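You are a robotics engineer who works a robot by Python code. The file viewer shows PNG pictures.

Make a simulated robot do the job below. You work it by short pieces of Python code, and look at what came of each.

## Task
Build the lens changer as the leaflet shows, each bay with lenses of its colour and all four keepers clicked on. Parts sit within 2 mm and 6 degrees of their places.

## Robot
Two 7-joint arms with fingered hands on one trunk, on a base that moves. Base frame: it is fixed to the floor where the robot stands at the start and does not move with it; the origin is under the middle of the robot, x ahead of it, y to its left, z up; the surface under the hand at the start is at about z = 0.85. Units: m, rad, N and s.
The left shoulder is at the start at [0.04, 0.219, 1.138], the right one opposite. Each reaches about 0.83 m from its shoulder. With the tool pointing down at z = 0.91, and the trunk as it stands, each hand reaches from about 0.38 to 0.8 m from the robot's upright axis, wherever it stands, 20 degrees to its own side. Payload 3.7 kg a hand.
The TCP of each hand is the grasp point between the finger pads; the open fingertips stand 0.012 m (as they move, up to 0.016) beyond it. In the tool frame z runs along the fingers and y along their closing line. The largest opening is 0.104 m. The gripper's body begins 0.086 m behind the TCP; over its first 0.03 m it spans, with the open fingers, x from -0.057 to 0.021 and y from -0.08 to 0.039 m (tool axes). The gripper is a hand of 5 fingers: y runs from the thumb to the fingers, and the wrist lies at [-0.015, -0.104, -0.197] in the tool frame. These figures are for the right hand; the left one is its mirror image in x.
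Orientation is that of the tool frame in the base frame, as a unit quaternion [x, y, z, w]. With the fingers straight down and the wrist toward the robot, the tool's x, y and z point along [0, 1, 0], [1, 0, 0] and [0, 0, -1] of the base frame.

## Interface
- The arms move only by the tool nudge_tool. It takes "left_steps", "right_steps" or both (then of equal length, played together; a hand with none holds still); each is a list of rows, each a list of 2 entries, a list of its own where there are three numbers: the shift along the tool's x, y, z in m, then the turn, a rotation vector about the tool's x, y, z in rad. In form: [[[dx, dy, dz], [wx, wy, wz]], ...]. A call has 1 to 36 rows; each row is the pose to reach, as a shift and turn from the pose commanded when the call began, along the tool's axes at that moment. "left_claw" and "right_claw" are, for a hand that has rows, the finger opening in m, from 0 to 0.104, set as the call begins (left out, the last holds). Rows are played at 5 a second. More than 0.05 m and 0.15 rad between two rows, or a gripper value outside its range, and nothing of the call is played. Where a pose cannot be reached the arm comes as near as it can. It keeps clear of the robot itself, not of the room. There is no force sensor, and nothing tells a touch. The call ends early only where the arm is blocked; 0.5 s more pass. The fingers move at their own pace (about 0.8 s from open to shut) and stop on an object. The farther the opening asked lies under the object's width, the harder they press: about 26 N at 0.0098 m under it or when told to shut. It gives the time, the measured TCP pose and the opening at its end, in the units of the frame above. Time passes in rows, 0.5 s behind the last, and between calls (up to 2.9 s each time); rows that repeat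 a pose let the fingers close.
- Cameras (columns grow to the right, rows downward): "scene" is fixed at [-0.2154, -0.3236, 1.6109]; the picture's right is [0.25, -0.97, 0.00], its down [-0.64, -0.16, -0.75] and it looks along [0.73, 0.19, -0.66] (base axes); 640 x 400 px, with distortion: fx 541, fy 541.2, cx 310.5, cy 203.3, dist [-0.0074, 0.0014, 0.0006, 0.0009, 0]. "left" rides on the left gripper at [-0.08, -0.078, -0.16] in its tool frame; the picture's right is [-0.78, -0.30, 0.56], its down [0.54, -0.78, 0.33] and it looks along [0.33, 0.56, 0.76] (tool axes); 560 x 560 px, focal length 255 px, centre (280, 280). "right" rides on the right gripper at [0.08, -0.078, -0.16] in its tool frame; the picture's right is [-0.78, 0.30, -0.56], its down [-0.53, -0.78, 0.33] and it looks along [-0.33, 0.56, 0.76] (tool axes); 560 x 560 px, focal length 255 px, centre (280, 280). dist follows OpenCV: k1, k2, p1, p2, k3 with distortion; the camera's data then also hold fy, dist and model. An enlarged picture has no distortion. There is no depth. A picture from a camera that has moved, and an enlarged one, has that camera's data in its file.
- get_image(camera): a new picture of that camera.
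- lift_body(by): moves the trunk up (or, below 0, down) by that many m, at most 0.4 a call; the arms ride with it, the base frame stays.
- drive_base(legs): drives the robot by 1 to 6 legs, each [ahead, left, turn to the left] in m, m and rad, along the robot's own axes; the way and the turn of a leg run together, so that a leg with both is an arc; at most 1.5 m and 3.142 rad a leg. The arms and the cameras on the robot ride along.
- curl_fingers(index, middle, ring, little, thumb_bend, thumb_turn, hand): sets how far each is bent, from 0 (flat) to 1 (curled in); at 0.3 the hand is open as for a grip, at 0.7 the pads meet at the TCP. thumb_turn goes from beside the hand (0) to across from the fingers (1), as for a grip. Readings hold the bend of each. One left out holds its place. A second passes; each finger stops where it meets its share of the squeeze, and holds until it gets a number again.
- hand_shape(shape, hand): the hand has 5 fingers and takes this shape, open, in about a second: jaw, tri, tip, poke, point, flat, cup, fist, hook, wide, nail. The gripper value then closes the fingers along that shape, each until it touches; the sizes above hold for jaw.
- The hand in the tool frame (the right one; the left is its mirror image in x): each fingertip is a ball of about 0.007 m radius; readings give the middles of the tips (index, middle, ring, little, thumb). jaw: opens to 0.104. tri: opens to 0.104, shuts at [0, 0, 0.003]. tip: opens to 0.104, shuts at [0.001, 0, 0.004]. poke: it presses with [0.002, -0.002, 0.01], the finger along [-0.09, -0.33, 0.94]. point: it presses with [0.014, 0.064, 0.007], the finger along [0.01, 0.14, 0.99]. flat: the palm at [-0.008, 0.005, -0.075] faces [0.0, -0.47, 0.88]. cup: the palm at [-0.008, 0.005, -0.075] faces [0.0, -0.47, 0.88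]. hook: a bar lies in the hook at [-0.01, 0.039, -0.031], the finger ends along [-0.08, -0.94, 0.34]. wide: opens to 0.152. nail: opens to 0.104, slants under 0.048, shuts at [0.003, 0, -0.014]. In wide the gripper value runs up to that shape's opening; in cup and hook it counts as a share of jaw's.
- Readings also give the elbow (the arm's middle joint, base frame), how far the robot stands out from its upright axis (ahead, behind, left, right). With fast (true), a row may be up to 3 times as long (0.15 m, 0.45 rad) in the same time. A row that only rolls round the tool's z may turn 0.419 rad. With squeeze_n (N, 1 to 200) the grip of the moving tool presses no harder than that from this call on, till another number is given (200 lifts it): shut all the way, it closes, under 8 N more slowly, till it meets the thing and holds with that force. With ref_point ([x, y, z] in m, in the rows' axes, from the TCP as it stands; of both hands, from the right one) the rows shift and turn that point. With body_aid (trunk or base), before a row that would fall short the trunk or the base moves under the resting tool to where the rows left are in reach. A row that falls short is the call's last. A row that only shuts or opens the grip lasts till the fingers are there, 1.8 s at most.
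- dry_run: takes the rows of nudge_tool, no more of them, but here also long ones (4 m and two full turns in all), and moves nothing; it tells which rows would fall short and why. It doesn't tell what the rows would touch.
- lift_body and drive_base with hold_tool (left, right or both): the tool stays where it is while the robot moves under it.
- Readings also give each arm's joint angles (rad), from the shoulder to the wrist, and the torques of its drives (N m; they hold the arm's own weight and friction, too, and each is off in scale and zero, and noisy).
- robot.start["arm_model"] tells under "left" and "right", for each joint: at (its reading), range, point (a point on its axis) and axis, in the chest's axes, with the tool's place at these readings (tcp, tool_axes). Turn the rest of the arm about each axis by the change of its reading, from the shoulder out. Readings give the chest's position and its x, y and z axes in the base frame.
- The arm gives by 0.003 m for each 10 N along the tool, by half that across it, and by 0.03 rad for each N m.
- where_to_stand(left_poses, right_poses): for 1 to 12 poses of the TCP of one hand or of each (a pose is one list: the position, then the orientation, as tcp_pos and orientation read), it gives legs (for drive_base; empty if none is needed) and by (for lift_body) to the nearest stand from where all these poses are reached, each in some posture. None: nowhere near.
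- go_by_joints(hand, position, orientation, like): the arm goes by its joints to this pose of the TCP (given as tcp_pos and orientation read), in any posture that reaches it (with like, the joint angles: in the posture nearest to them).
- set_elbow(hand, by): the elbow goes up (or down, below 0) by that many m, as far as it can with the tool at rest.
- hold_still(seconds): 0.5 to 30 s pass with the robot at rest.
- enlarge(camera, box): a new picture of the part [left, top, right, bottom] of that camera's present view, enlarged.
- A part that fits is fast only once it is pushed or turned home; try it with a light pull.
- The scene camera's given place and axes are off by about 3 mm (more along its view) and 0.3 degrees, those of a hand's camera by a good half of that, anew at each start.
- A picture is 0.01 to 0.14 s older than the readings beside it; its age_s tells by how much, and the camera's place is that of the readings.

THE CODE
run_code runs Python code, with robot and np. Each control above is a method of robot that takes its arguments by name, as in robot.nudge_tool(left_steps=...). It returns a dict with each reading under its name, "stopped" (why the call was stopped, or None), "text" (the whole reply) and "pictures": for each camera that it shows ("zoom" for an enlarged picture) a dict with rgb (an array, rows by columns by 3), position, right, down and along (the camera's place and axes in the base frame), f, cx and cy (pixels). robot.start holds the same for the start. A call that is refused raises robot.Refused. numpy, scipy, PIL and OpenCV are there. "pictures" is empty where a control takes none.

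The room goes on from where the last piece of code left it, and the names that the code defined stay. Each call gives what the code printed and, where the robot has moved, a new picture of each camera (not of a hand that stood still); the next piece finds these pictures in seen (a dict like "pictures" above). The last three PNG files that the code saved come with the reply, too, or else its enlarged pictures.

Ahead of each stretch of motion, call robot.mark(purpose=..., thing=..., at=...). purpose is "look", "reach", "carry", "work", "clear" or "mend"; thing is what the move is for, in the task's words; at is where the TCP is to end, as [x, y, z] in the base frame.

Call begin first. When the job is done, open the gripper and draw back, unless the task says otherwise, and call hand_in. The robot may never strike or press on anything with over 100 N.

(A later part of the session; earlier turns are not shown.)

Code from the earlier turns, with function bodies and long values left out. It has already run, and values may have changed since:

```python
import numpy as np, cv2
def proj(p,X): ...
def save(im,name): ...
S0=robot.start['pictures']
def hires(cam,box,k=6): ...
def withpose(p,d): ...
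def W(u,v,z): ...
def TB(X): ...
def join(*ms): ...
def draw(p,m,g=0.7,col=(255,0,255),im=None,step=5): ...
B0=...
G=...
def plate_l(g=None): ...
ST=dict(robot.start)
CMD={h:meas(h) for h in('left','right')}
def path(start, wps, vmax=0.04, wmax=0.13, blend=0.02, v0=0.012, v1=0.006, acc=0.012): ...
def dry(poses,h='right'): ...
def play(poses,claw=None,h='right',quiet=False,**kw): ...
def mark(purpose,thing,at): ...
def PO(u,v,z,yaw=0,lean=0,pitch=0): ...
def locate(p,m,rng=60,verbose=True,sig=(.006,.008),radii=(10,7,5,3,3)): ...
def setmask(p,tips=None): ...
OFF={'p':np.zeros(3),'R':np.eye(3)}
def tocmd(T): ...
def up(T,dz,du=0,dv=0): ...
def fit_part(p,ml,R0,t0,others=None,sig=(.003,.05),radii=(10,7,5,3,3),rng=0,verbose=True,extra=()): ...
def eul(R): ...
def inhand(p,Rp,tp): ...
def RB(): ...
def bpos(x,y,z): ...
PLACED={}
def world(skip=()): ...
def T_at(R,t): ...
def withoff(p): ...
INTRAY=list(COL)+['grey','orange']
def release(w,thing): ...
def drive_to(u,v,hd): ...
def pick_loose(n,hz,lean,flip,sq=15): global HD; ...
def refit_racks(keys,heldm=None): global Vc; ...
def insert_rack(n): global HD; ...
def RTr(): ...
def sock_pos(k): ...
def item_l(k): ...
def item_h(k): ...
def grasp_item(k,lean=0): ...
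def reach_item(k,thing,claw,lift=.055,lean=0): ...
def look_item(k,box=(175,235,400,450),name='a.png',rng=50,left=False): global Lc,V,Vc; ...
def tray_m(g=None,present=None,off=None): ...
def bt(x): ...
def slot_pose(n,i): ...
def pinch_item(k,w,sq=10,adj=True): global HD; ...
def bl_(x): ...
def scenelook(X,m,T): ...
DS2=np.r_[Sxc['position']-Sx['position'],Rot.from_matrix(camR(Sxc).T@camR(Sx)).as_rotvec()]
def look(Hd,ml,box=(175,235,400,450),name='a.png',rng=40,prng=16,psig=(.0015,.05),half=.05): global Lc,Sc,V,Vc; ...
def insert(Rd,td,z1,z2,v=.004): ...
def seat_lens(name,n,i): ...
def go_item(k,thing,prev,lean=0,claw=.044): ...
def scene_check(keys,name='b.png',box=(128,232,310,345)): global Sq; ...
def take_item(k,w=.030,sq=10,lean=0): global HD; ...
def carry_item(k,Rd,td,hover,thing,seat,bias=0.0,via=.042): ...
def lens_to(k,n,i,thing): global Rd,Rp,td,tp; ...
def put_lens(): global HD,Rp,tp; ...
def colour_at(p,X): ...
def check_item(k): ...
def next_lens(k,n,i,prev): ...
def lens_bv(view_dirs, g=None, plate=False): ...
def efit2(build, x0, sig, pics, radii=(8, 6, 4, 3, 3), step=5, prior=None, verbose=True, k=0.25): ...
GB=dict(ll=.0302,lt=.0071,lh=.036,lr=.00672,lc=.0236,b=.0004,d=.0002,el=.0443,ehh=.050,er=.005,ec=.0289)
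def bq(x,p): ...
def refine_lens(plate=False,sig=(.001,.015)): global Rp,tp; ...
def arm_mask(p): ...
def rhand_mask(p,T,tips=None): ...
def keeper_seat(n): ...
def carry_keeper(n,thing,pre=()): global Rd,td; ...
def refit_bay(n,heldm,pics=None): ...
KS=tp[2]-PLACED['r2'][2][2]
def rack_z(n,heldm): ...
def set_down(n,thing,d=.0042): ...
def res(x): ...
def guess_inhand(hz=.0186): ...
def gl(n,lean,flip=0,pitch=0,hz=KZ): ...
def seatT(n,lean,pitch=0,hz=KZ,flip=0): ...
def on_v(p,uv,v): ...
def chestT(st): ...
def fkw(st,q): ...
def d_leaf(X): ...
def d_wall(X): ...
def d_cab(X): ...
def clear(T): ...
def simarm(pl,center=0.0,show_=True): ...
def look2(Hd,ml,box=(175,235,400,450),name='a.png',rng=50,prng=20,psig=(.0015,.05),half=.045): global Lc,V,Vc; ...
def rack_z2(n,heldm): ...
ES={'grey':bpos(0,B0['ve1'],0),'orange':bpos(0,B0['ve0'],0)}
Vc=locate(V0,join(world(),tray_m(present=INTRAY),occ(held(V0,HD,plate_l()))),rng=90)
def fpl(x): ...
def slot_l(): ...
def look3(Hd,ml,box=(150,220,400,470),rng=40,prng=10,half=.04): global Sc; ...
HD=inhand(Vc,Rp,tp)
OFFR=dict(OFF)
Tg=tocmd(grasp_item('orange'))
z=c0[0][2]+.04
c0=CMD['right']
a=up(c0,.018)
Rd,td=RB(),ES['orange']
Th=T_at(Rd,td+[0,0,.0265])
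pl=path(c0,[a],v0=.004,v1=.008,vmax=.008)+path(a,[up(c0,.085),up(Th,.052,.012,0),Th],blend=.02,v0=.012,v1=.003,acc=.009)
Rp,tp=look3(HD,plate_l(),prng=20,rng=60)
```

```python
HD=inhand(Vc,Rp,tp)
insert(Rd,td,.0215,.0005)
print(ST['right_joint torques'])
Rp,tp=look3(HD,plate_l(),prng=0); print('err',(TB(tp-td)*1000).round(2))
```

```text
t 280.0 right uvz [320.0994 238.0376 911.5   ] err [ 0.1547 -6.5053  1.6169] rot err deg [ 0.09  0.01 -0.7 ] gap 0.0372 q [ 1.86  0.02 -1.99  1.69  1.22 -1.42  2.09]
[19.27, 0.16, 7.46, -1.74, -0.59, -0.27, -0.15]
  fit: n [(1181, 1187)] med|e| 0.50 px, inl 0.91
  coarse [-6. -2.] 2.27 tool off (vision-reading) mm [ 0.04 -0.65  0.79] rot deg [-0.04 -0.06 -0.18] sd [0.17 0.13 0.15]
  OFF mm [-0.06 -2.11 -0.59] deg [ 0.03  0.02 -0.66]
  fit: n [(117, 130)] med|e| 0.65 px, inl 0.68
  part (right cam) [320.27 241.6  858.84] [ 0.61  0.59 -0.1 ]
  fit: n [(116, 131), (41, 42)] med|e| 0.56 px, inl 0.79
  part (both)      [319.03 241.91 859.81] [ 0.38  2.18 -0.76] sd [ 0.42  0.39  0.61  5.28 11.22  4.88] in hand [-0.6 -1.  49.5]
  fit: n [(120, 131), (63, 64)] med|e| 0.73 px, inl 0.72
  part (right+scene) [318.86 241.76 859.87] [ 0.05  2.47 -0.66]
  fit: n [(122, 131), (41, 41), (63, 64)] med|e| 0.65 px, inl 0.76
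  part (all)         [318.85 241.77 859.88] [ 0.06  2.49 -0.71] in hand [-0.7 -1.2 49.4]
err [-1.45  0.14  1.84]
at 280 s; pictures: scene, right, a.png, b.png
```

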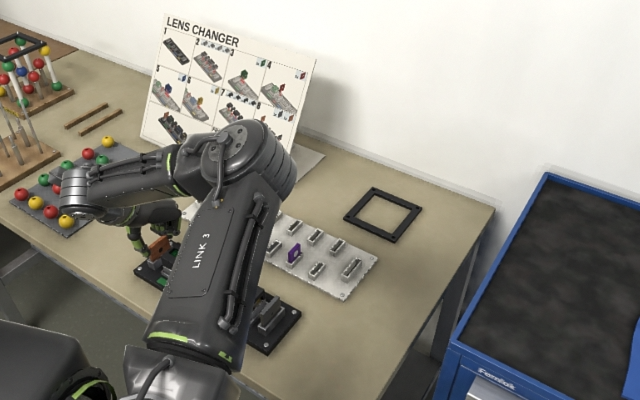

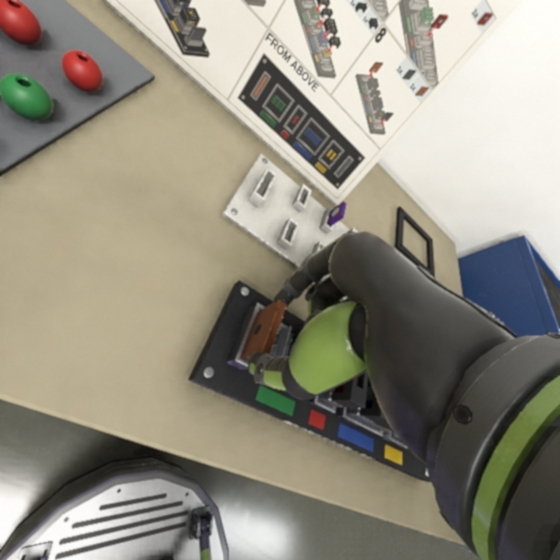

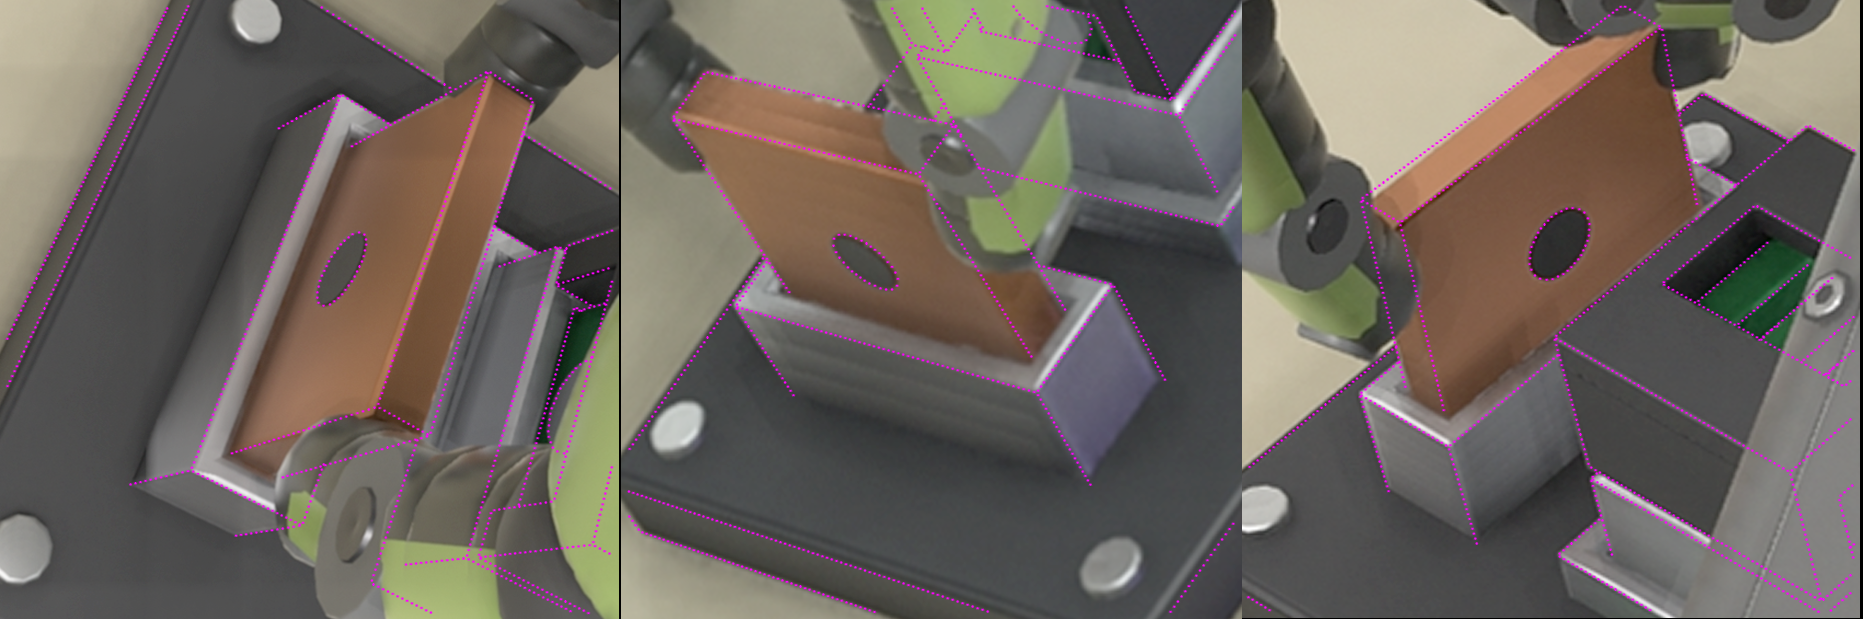

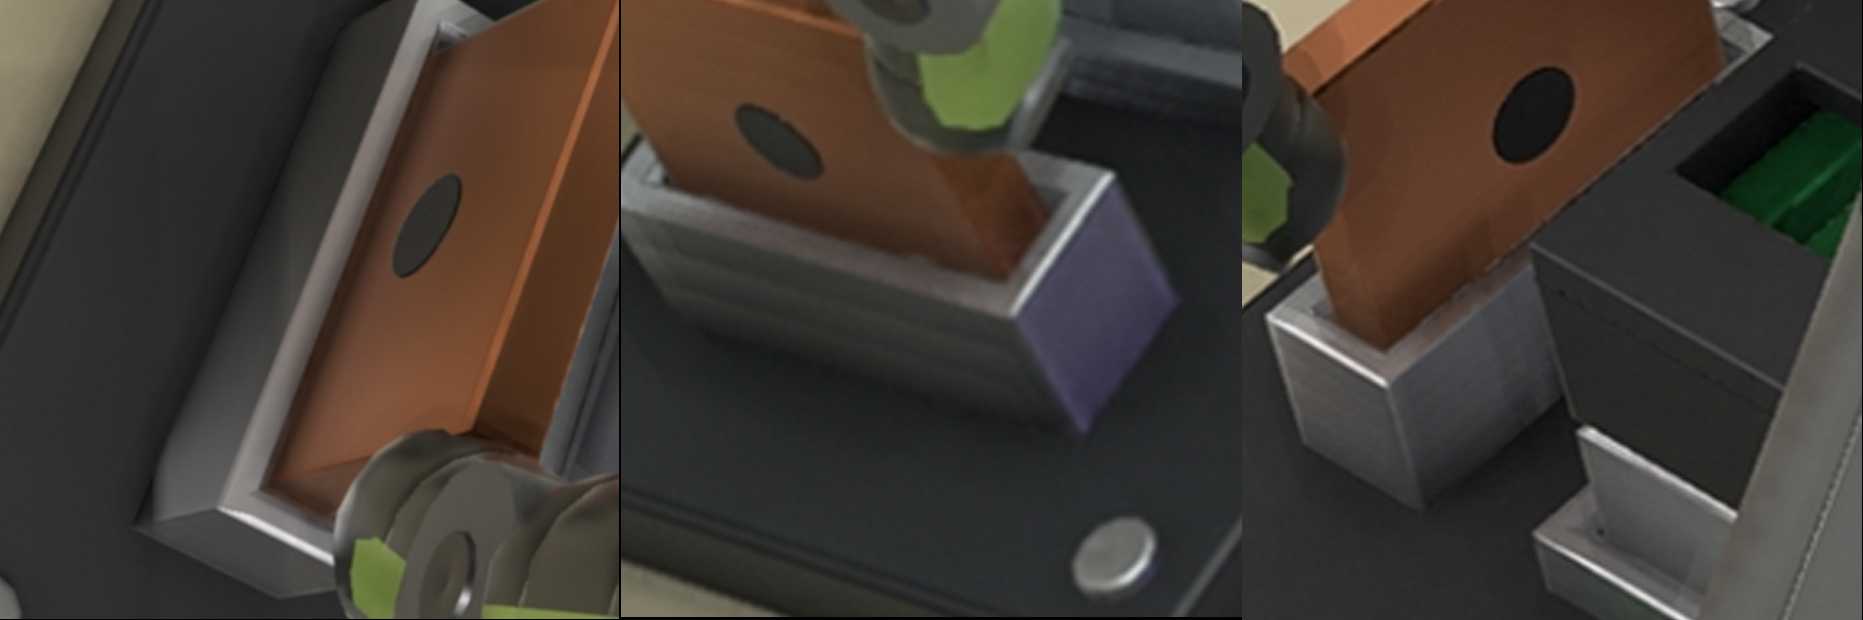

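```python
PLACED['orange']=(plate_l(),RB(),ES['orange']+[0,0,.0014])
release(.057,'orange end plate')
c0=CMD['right']; E=PO(.37,-.04,1.05,35,0)
pl=path(c0,[up(c0,.06),E],blend=.03,v0=.006,v1=.008); simarm(pl[::3]); dry(pl)
mark('clear','lens changer',E[0]); play(pl,claw=.104)
Sx=withpose(hires('scene',[120,220,320,370]),DS2); save(Sx['rgb'],'a.png')
V=hires('right',(20,130,260,440)); save(V['rgb'],'b.png')
p=robot.get_image(camera='left')['pictures']['left']; uv=proj(p,bpos(0,0,.02)); print(uv)
Lz=hires('left',[uv[0]-80,uv[1]-80,uv[0]+80,uv[1]+80]); save(Lz['rgb'],'c.png')
```

```text
[0.32  0.245 0.921] [ 1.87  0.02 -1.98  1.67  1.23 -1.41  2.05] 0.0 elbow [ 0.275 -0.035  1.23 ] cab 0.38 [(231, 1), (454, 2), (478, 7)]
[0.328 0.2   0.983] [ 2.01  0.22 -1.92  1.85  1.29 -1.4   1.91] 0.0 elbow [ 0.278 -0.099  1.27 ] cab 0.372 [(251, 0), (447, 2), (438, 9)]
[0.346 0.095 1.012] [ 2.12  0.66 -1.96  2.13  1.26 -1.25  1.56] 0.0 elbow [ 0.266 -0.239  1.274] cab 0.331 [(259, 0), (433, 2), (341, 9)]
[ 0.364 -0.007  1.041] [ 2.24  1.08 -1.99  2.19  1.4  -1.14  0.97] 0.0 elbow [ 0.21  -0.358  1.239] cab 0.32 [(296, 0), (410, 7), (260, 9)]
12 rows; every row is in reach
right fingertips at the last pose, as now bent (base frame): [[0.364, -0.157, 1.046], [0.328, -0.175, 1.097], [0.33, -0.193, 1.106], [0.331, -0.204, 1.112], [0.294, -0.176, 1.047]]
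t 285.2 right uvz [ 366.4543  -47.3005 1050.4   ] err [-3.5457 -7.3005  0.4   ] rot err deg [ 0.14  0.07 -0.66] gap 0.0983 q [ 2.24  1.22 -1.93  2.19  1.49 -1.18  0.75]
[368.8143 120.6653]
at 285 s; pictures: scene, right, a.png, b.png, c.png
```

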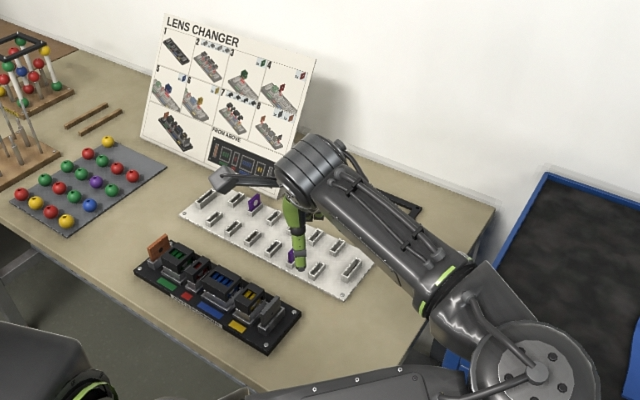

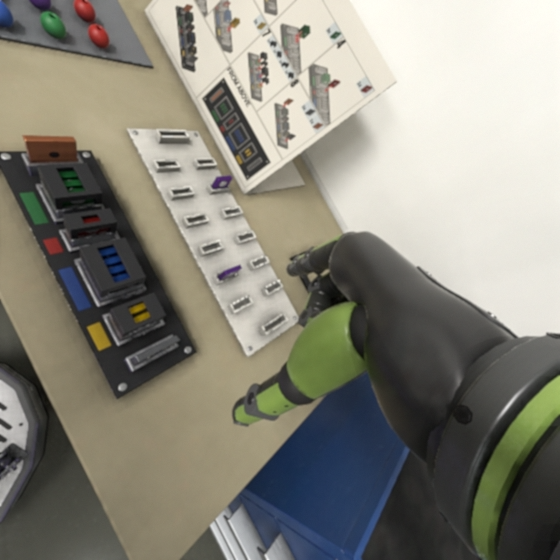

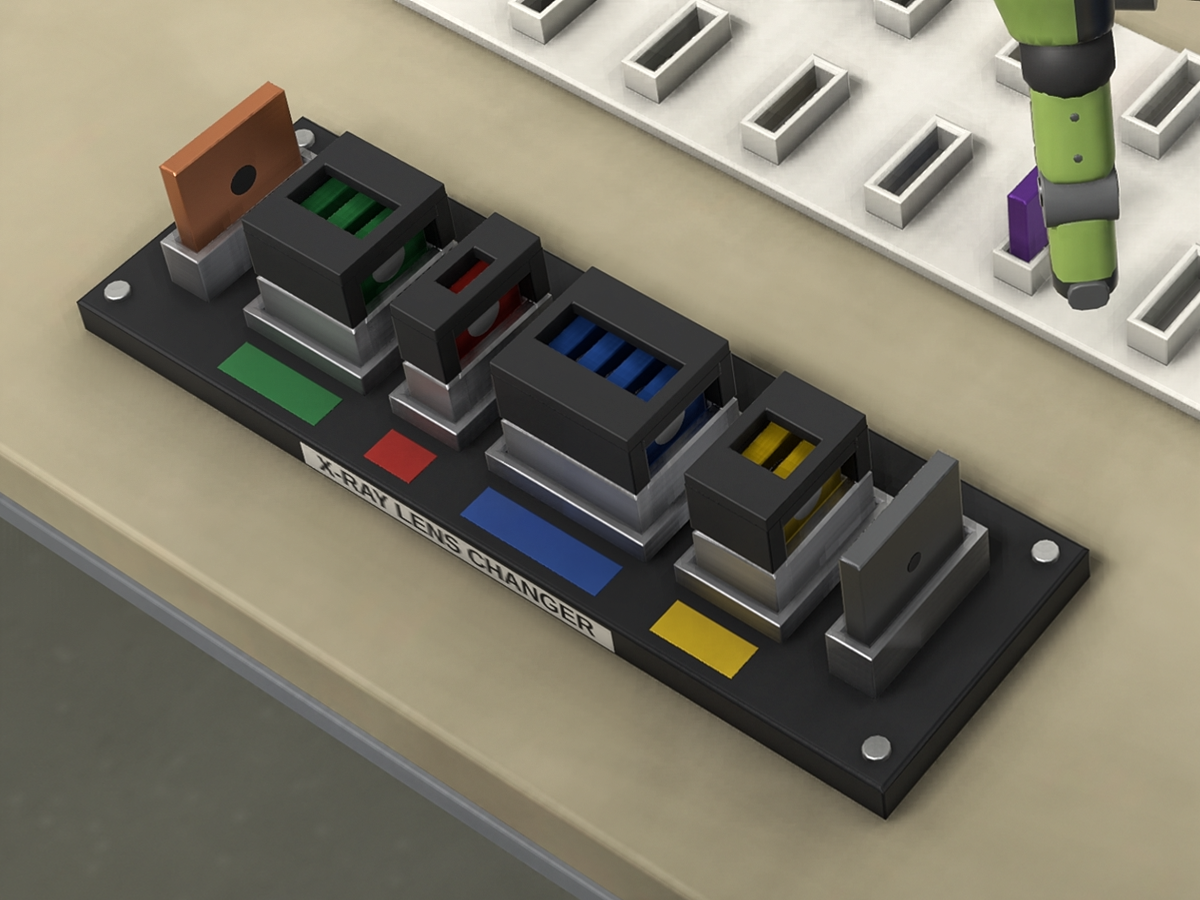

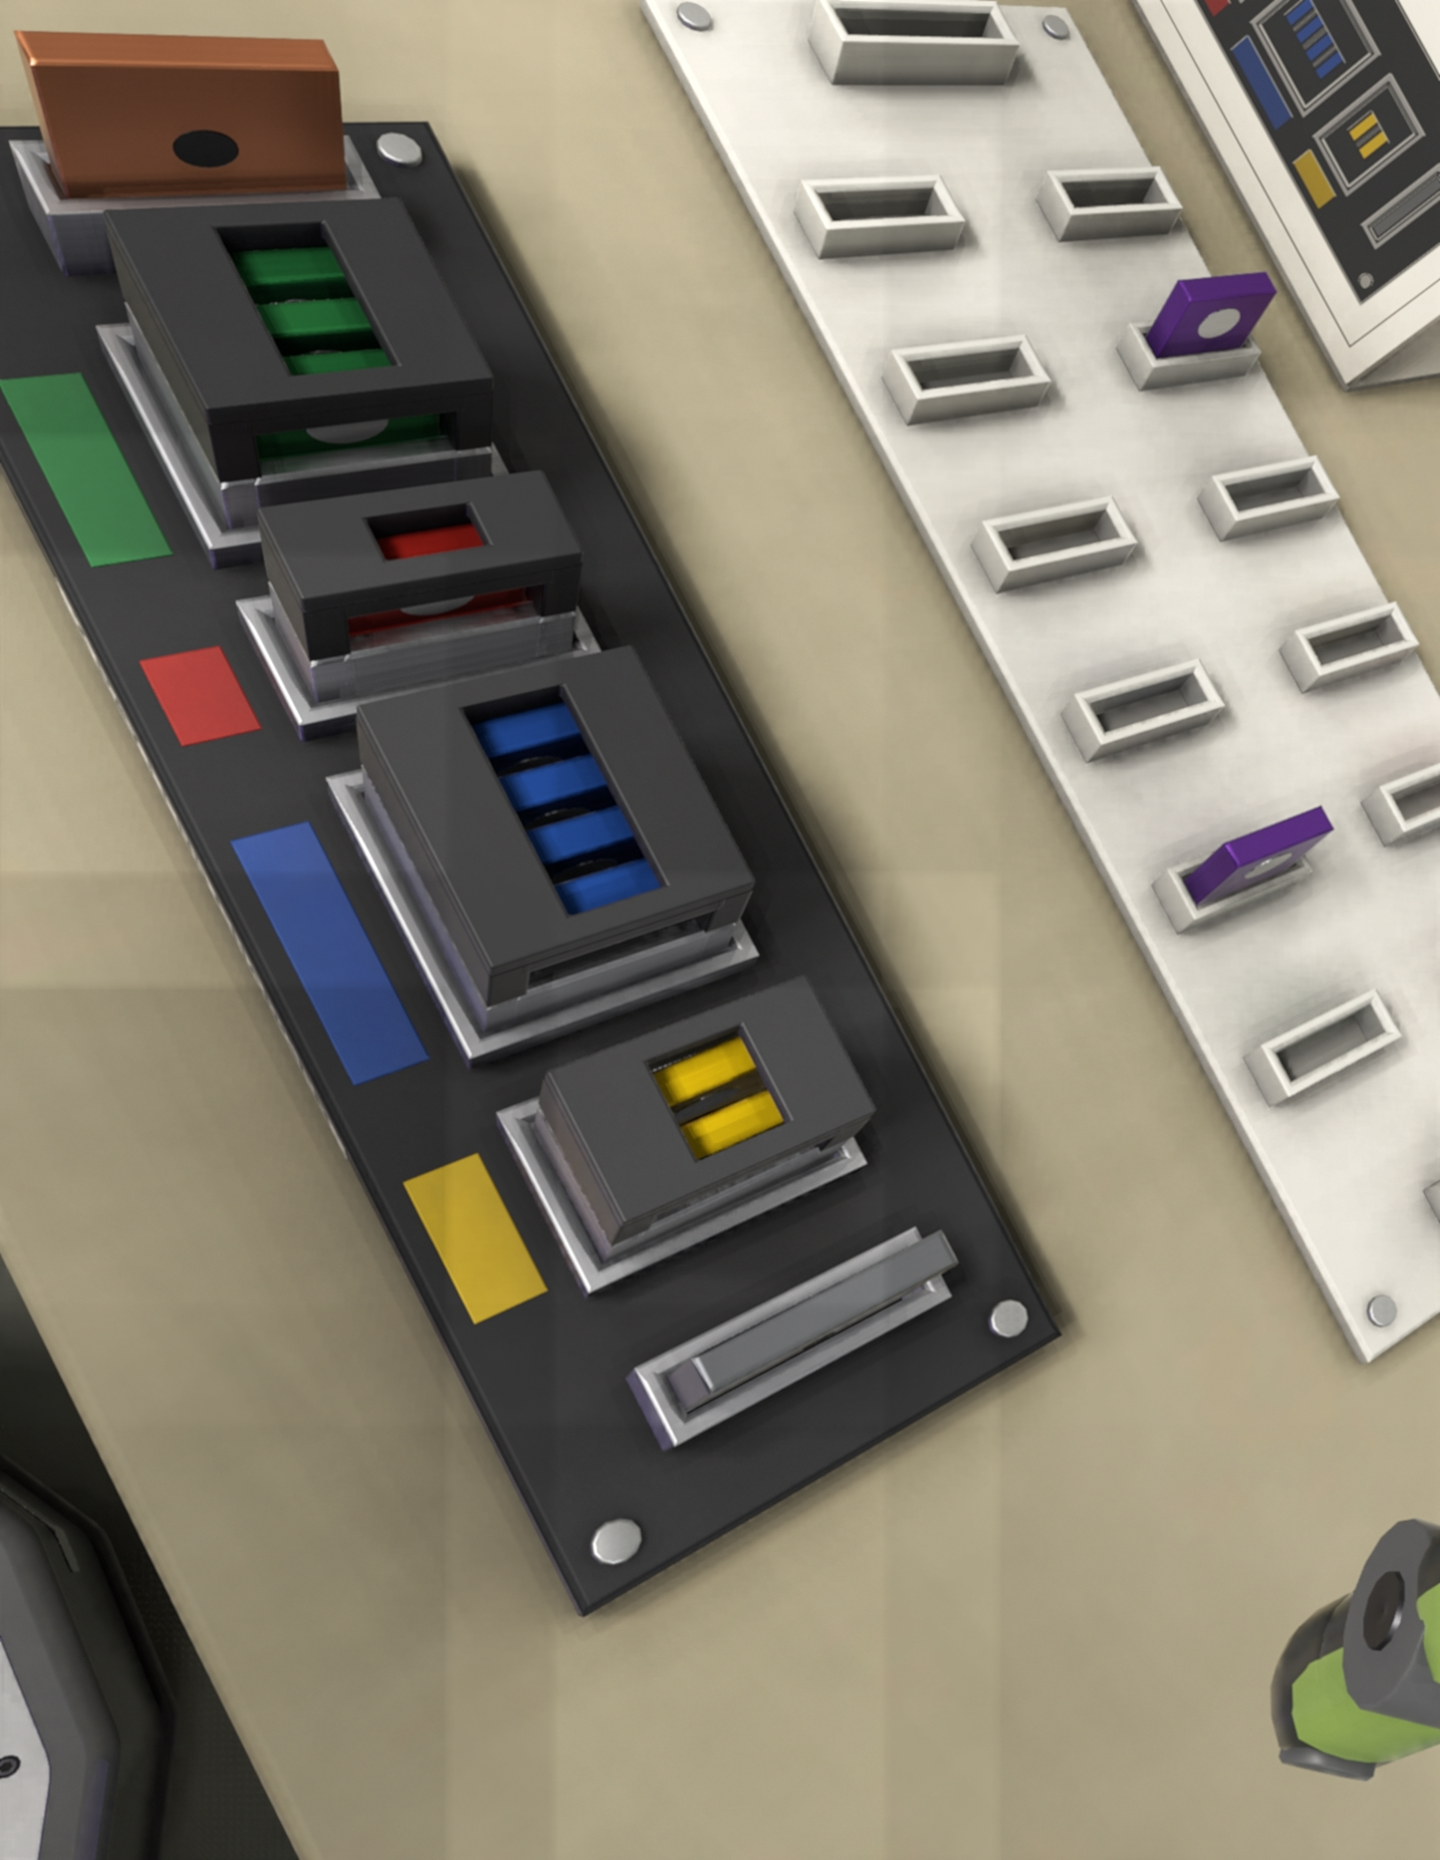

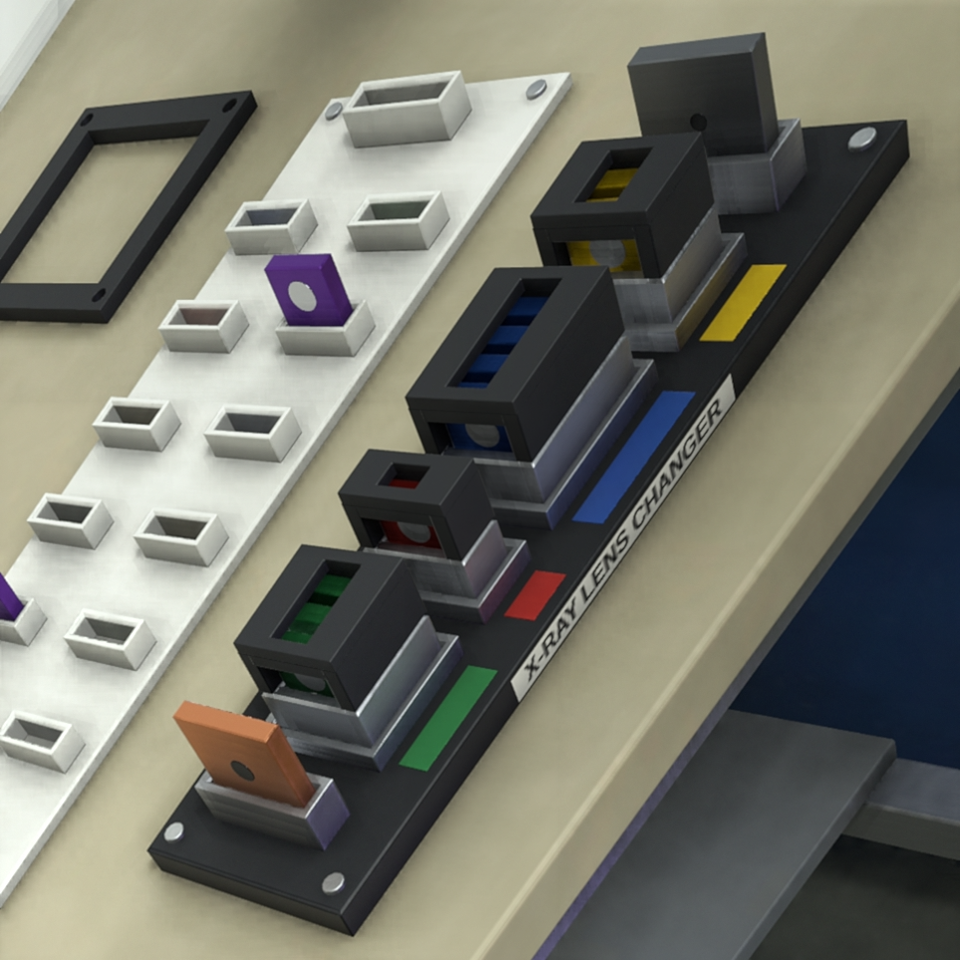

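```python
OFF['p']=W(-.0035,-.006,-.0015)
wm=world(); tm=tray_m(present=INTRAY)
Vf=locate(withoff(setmask(hires('right',(0,120,260,420)))),join(wm,tm),rng=60)
Lf=locate(Lz,join(wm,tm),rng=30,sig=(.004,.008))
Sf=locate(Sx,join(wm,tm),rng=10,sig=(.002,.003))
bay={3:'vg',1:'vr',4:'vb',2:'vy'}
for k in ['r3','k3','r1','k1','r4','k4','r2','k2','orange','grey']:
    ml,R0,t0=PLACED[k]
    if k in ES: ref=ES[k]+[0,0,.0014]
    else: ref=bpos(0,B0[bay[int(k[1])]],.0016+(KS if k[0]=='k' else 0))
    R1,t1,sd=fit_part(Vf,ml,R0,t0,others=world([k]),extra=[Lf,Sf],radii=(5,4,3,3),sig=(.001,.02),verbose=False)
    print(k,'off mm',(TB(t1-ref)*1000).round(1),'deg',eul(R1))
save(draw(Sf,wm),'a.png')
now=robot.get_image(camera='scene')['pictures']['scene']['rgb']
save(np.vstack([S0['scene']['rgb'],now]),'b.png')
Z=withpose(hires('scene',[150,105,210,160]),DS2); save(cv2.resize(Z['rgb'],None,fx=2,fy=2,interpolation=cv2.INTER_CUBIC),'c.png')
```

```text
fit: n [(4554, 4684)] med|e| 0.53 px, inl 0.86
  coarse [-2.  8.] 2.01 tool off (vision-reading) mm [-0.9   0.74  1.43] rot deg [-0.02 -0.24 -0.25] sd [0.07 0.09 0.06]
  fit: n [(2410, 2423)] med|e| 0.33 px, inl 0.94
  coarse [ 2. -8.] 2.33 tool off (vision-reading) mm [-2.92  2.6  -0.03] rot deg [ 0.04 -0.05  0.13] sd [0.21 0.14 0.23]
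  fit: n [(2363, 2449)] med|e| 0.38 px, inl 0.93
  coarse [0. 0.] 2.32 tool off (vision-reading) mm [-0.24 -0.29 -0.73] rot deg [ 0.02 -0.07  0.04] sd [0.25 0.37 0.37]
r3 off mm [ 0.1 -0.4  0.1] deg [-0.1   0.47  0.25]
k3 off mm [-0.2 -0.4 -0.1] deg [-0.1   0.11  0.14]
r1 off mm [-0.  -0.1  0.1] deg [-0.06  0.62 -0.22]
k1 off mm [-0.3  0.4  0.1] deg [ 1.27  0.29 -0.55]
r4 off mm [-0.2 -0.3  0.2] deg [-0.02  0.74 -0.  ]
k4 off mm [-0.3 -0.2 -0. ] deg [0.11 0.28 0.08]
r2 off mm [0.  0.  0.2] deg [-0.04  0.67  0.83]
k2 off mm [ 0.1  0.  -0.1] deg [-0.33  0.06 -0.09]
orange off mm [-0.3  0.1 -0.1] deg [ 0.21  0.02 -0.99]
grey off mm [-0.1 -0.1 -0.1] deg [-0.62 -0.21 -0.08]
at 285 s; pictures: a.png, b.png, c.png
```

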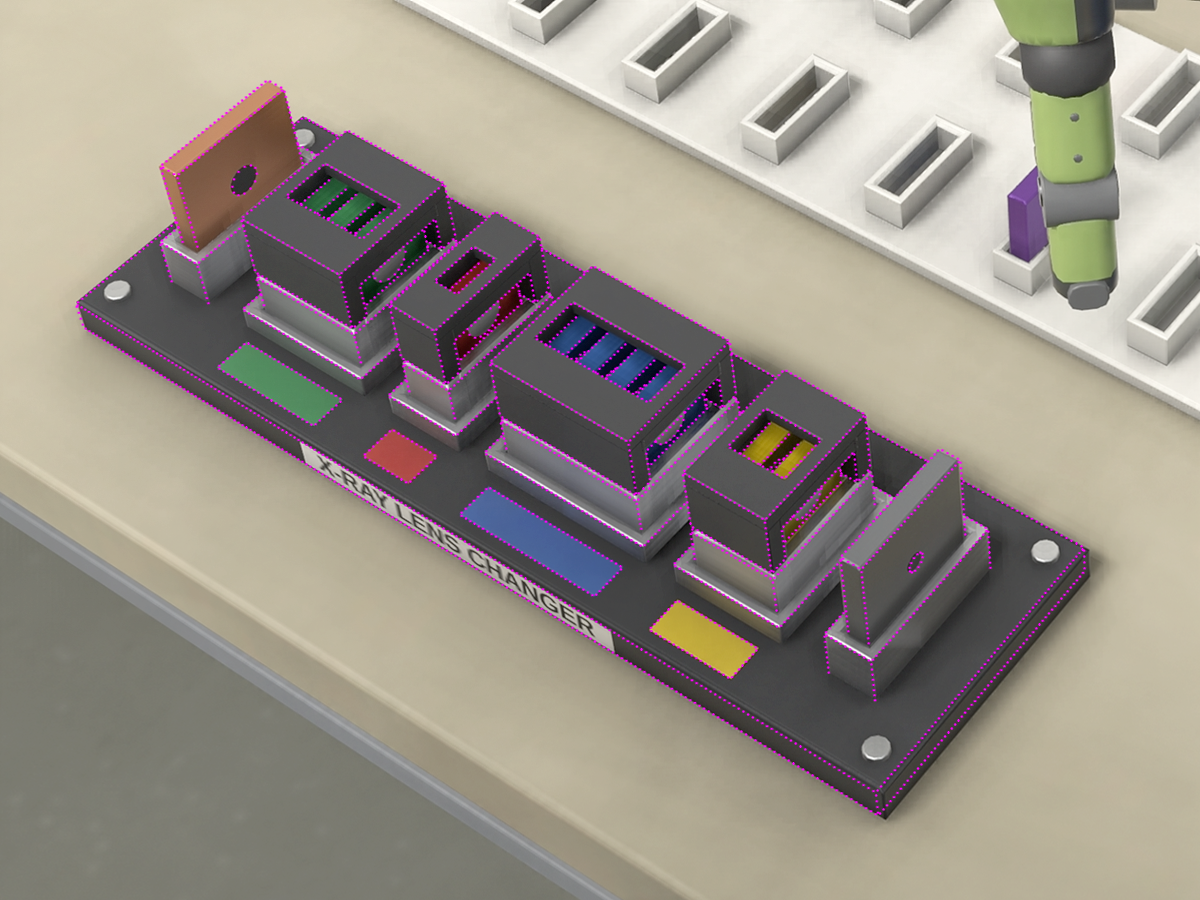

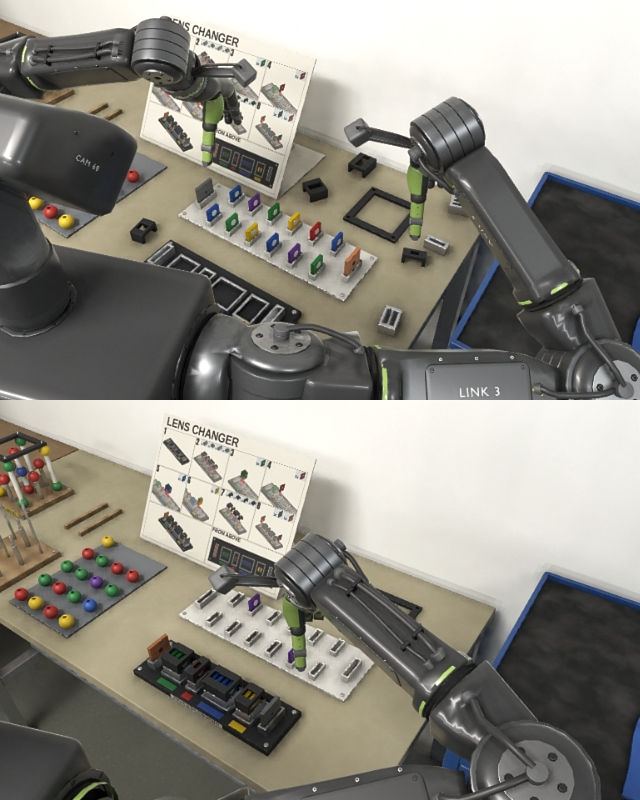

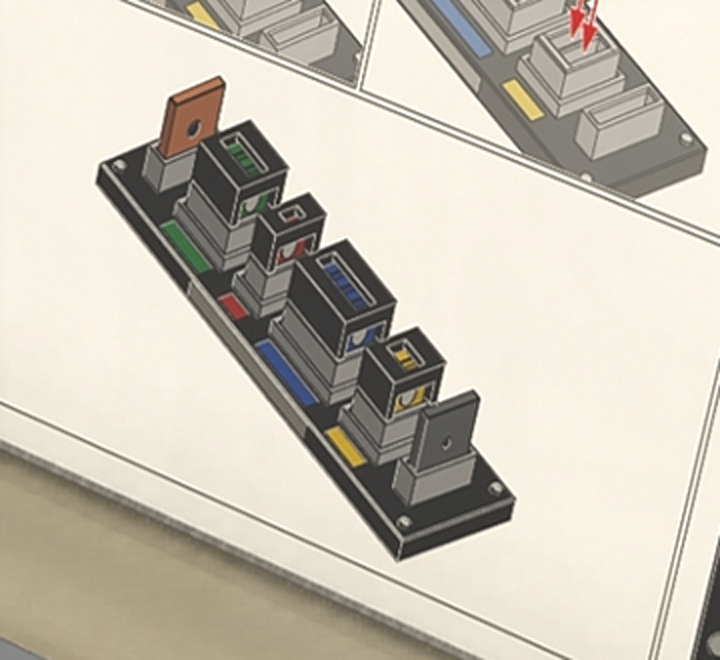

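Request:
hand_in()

```text
Handed in.
```

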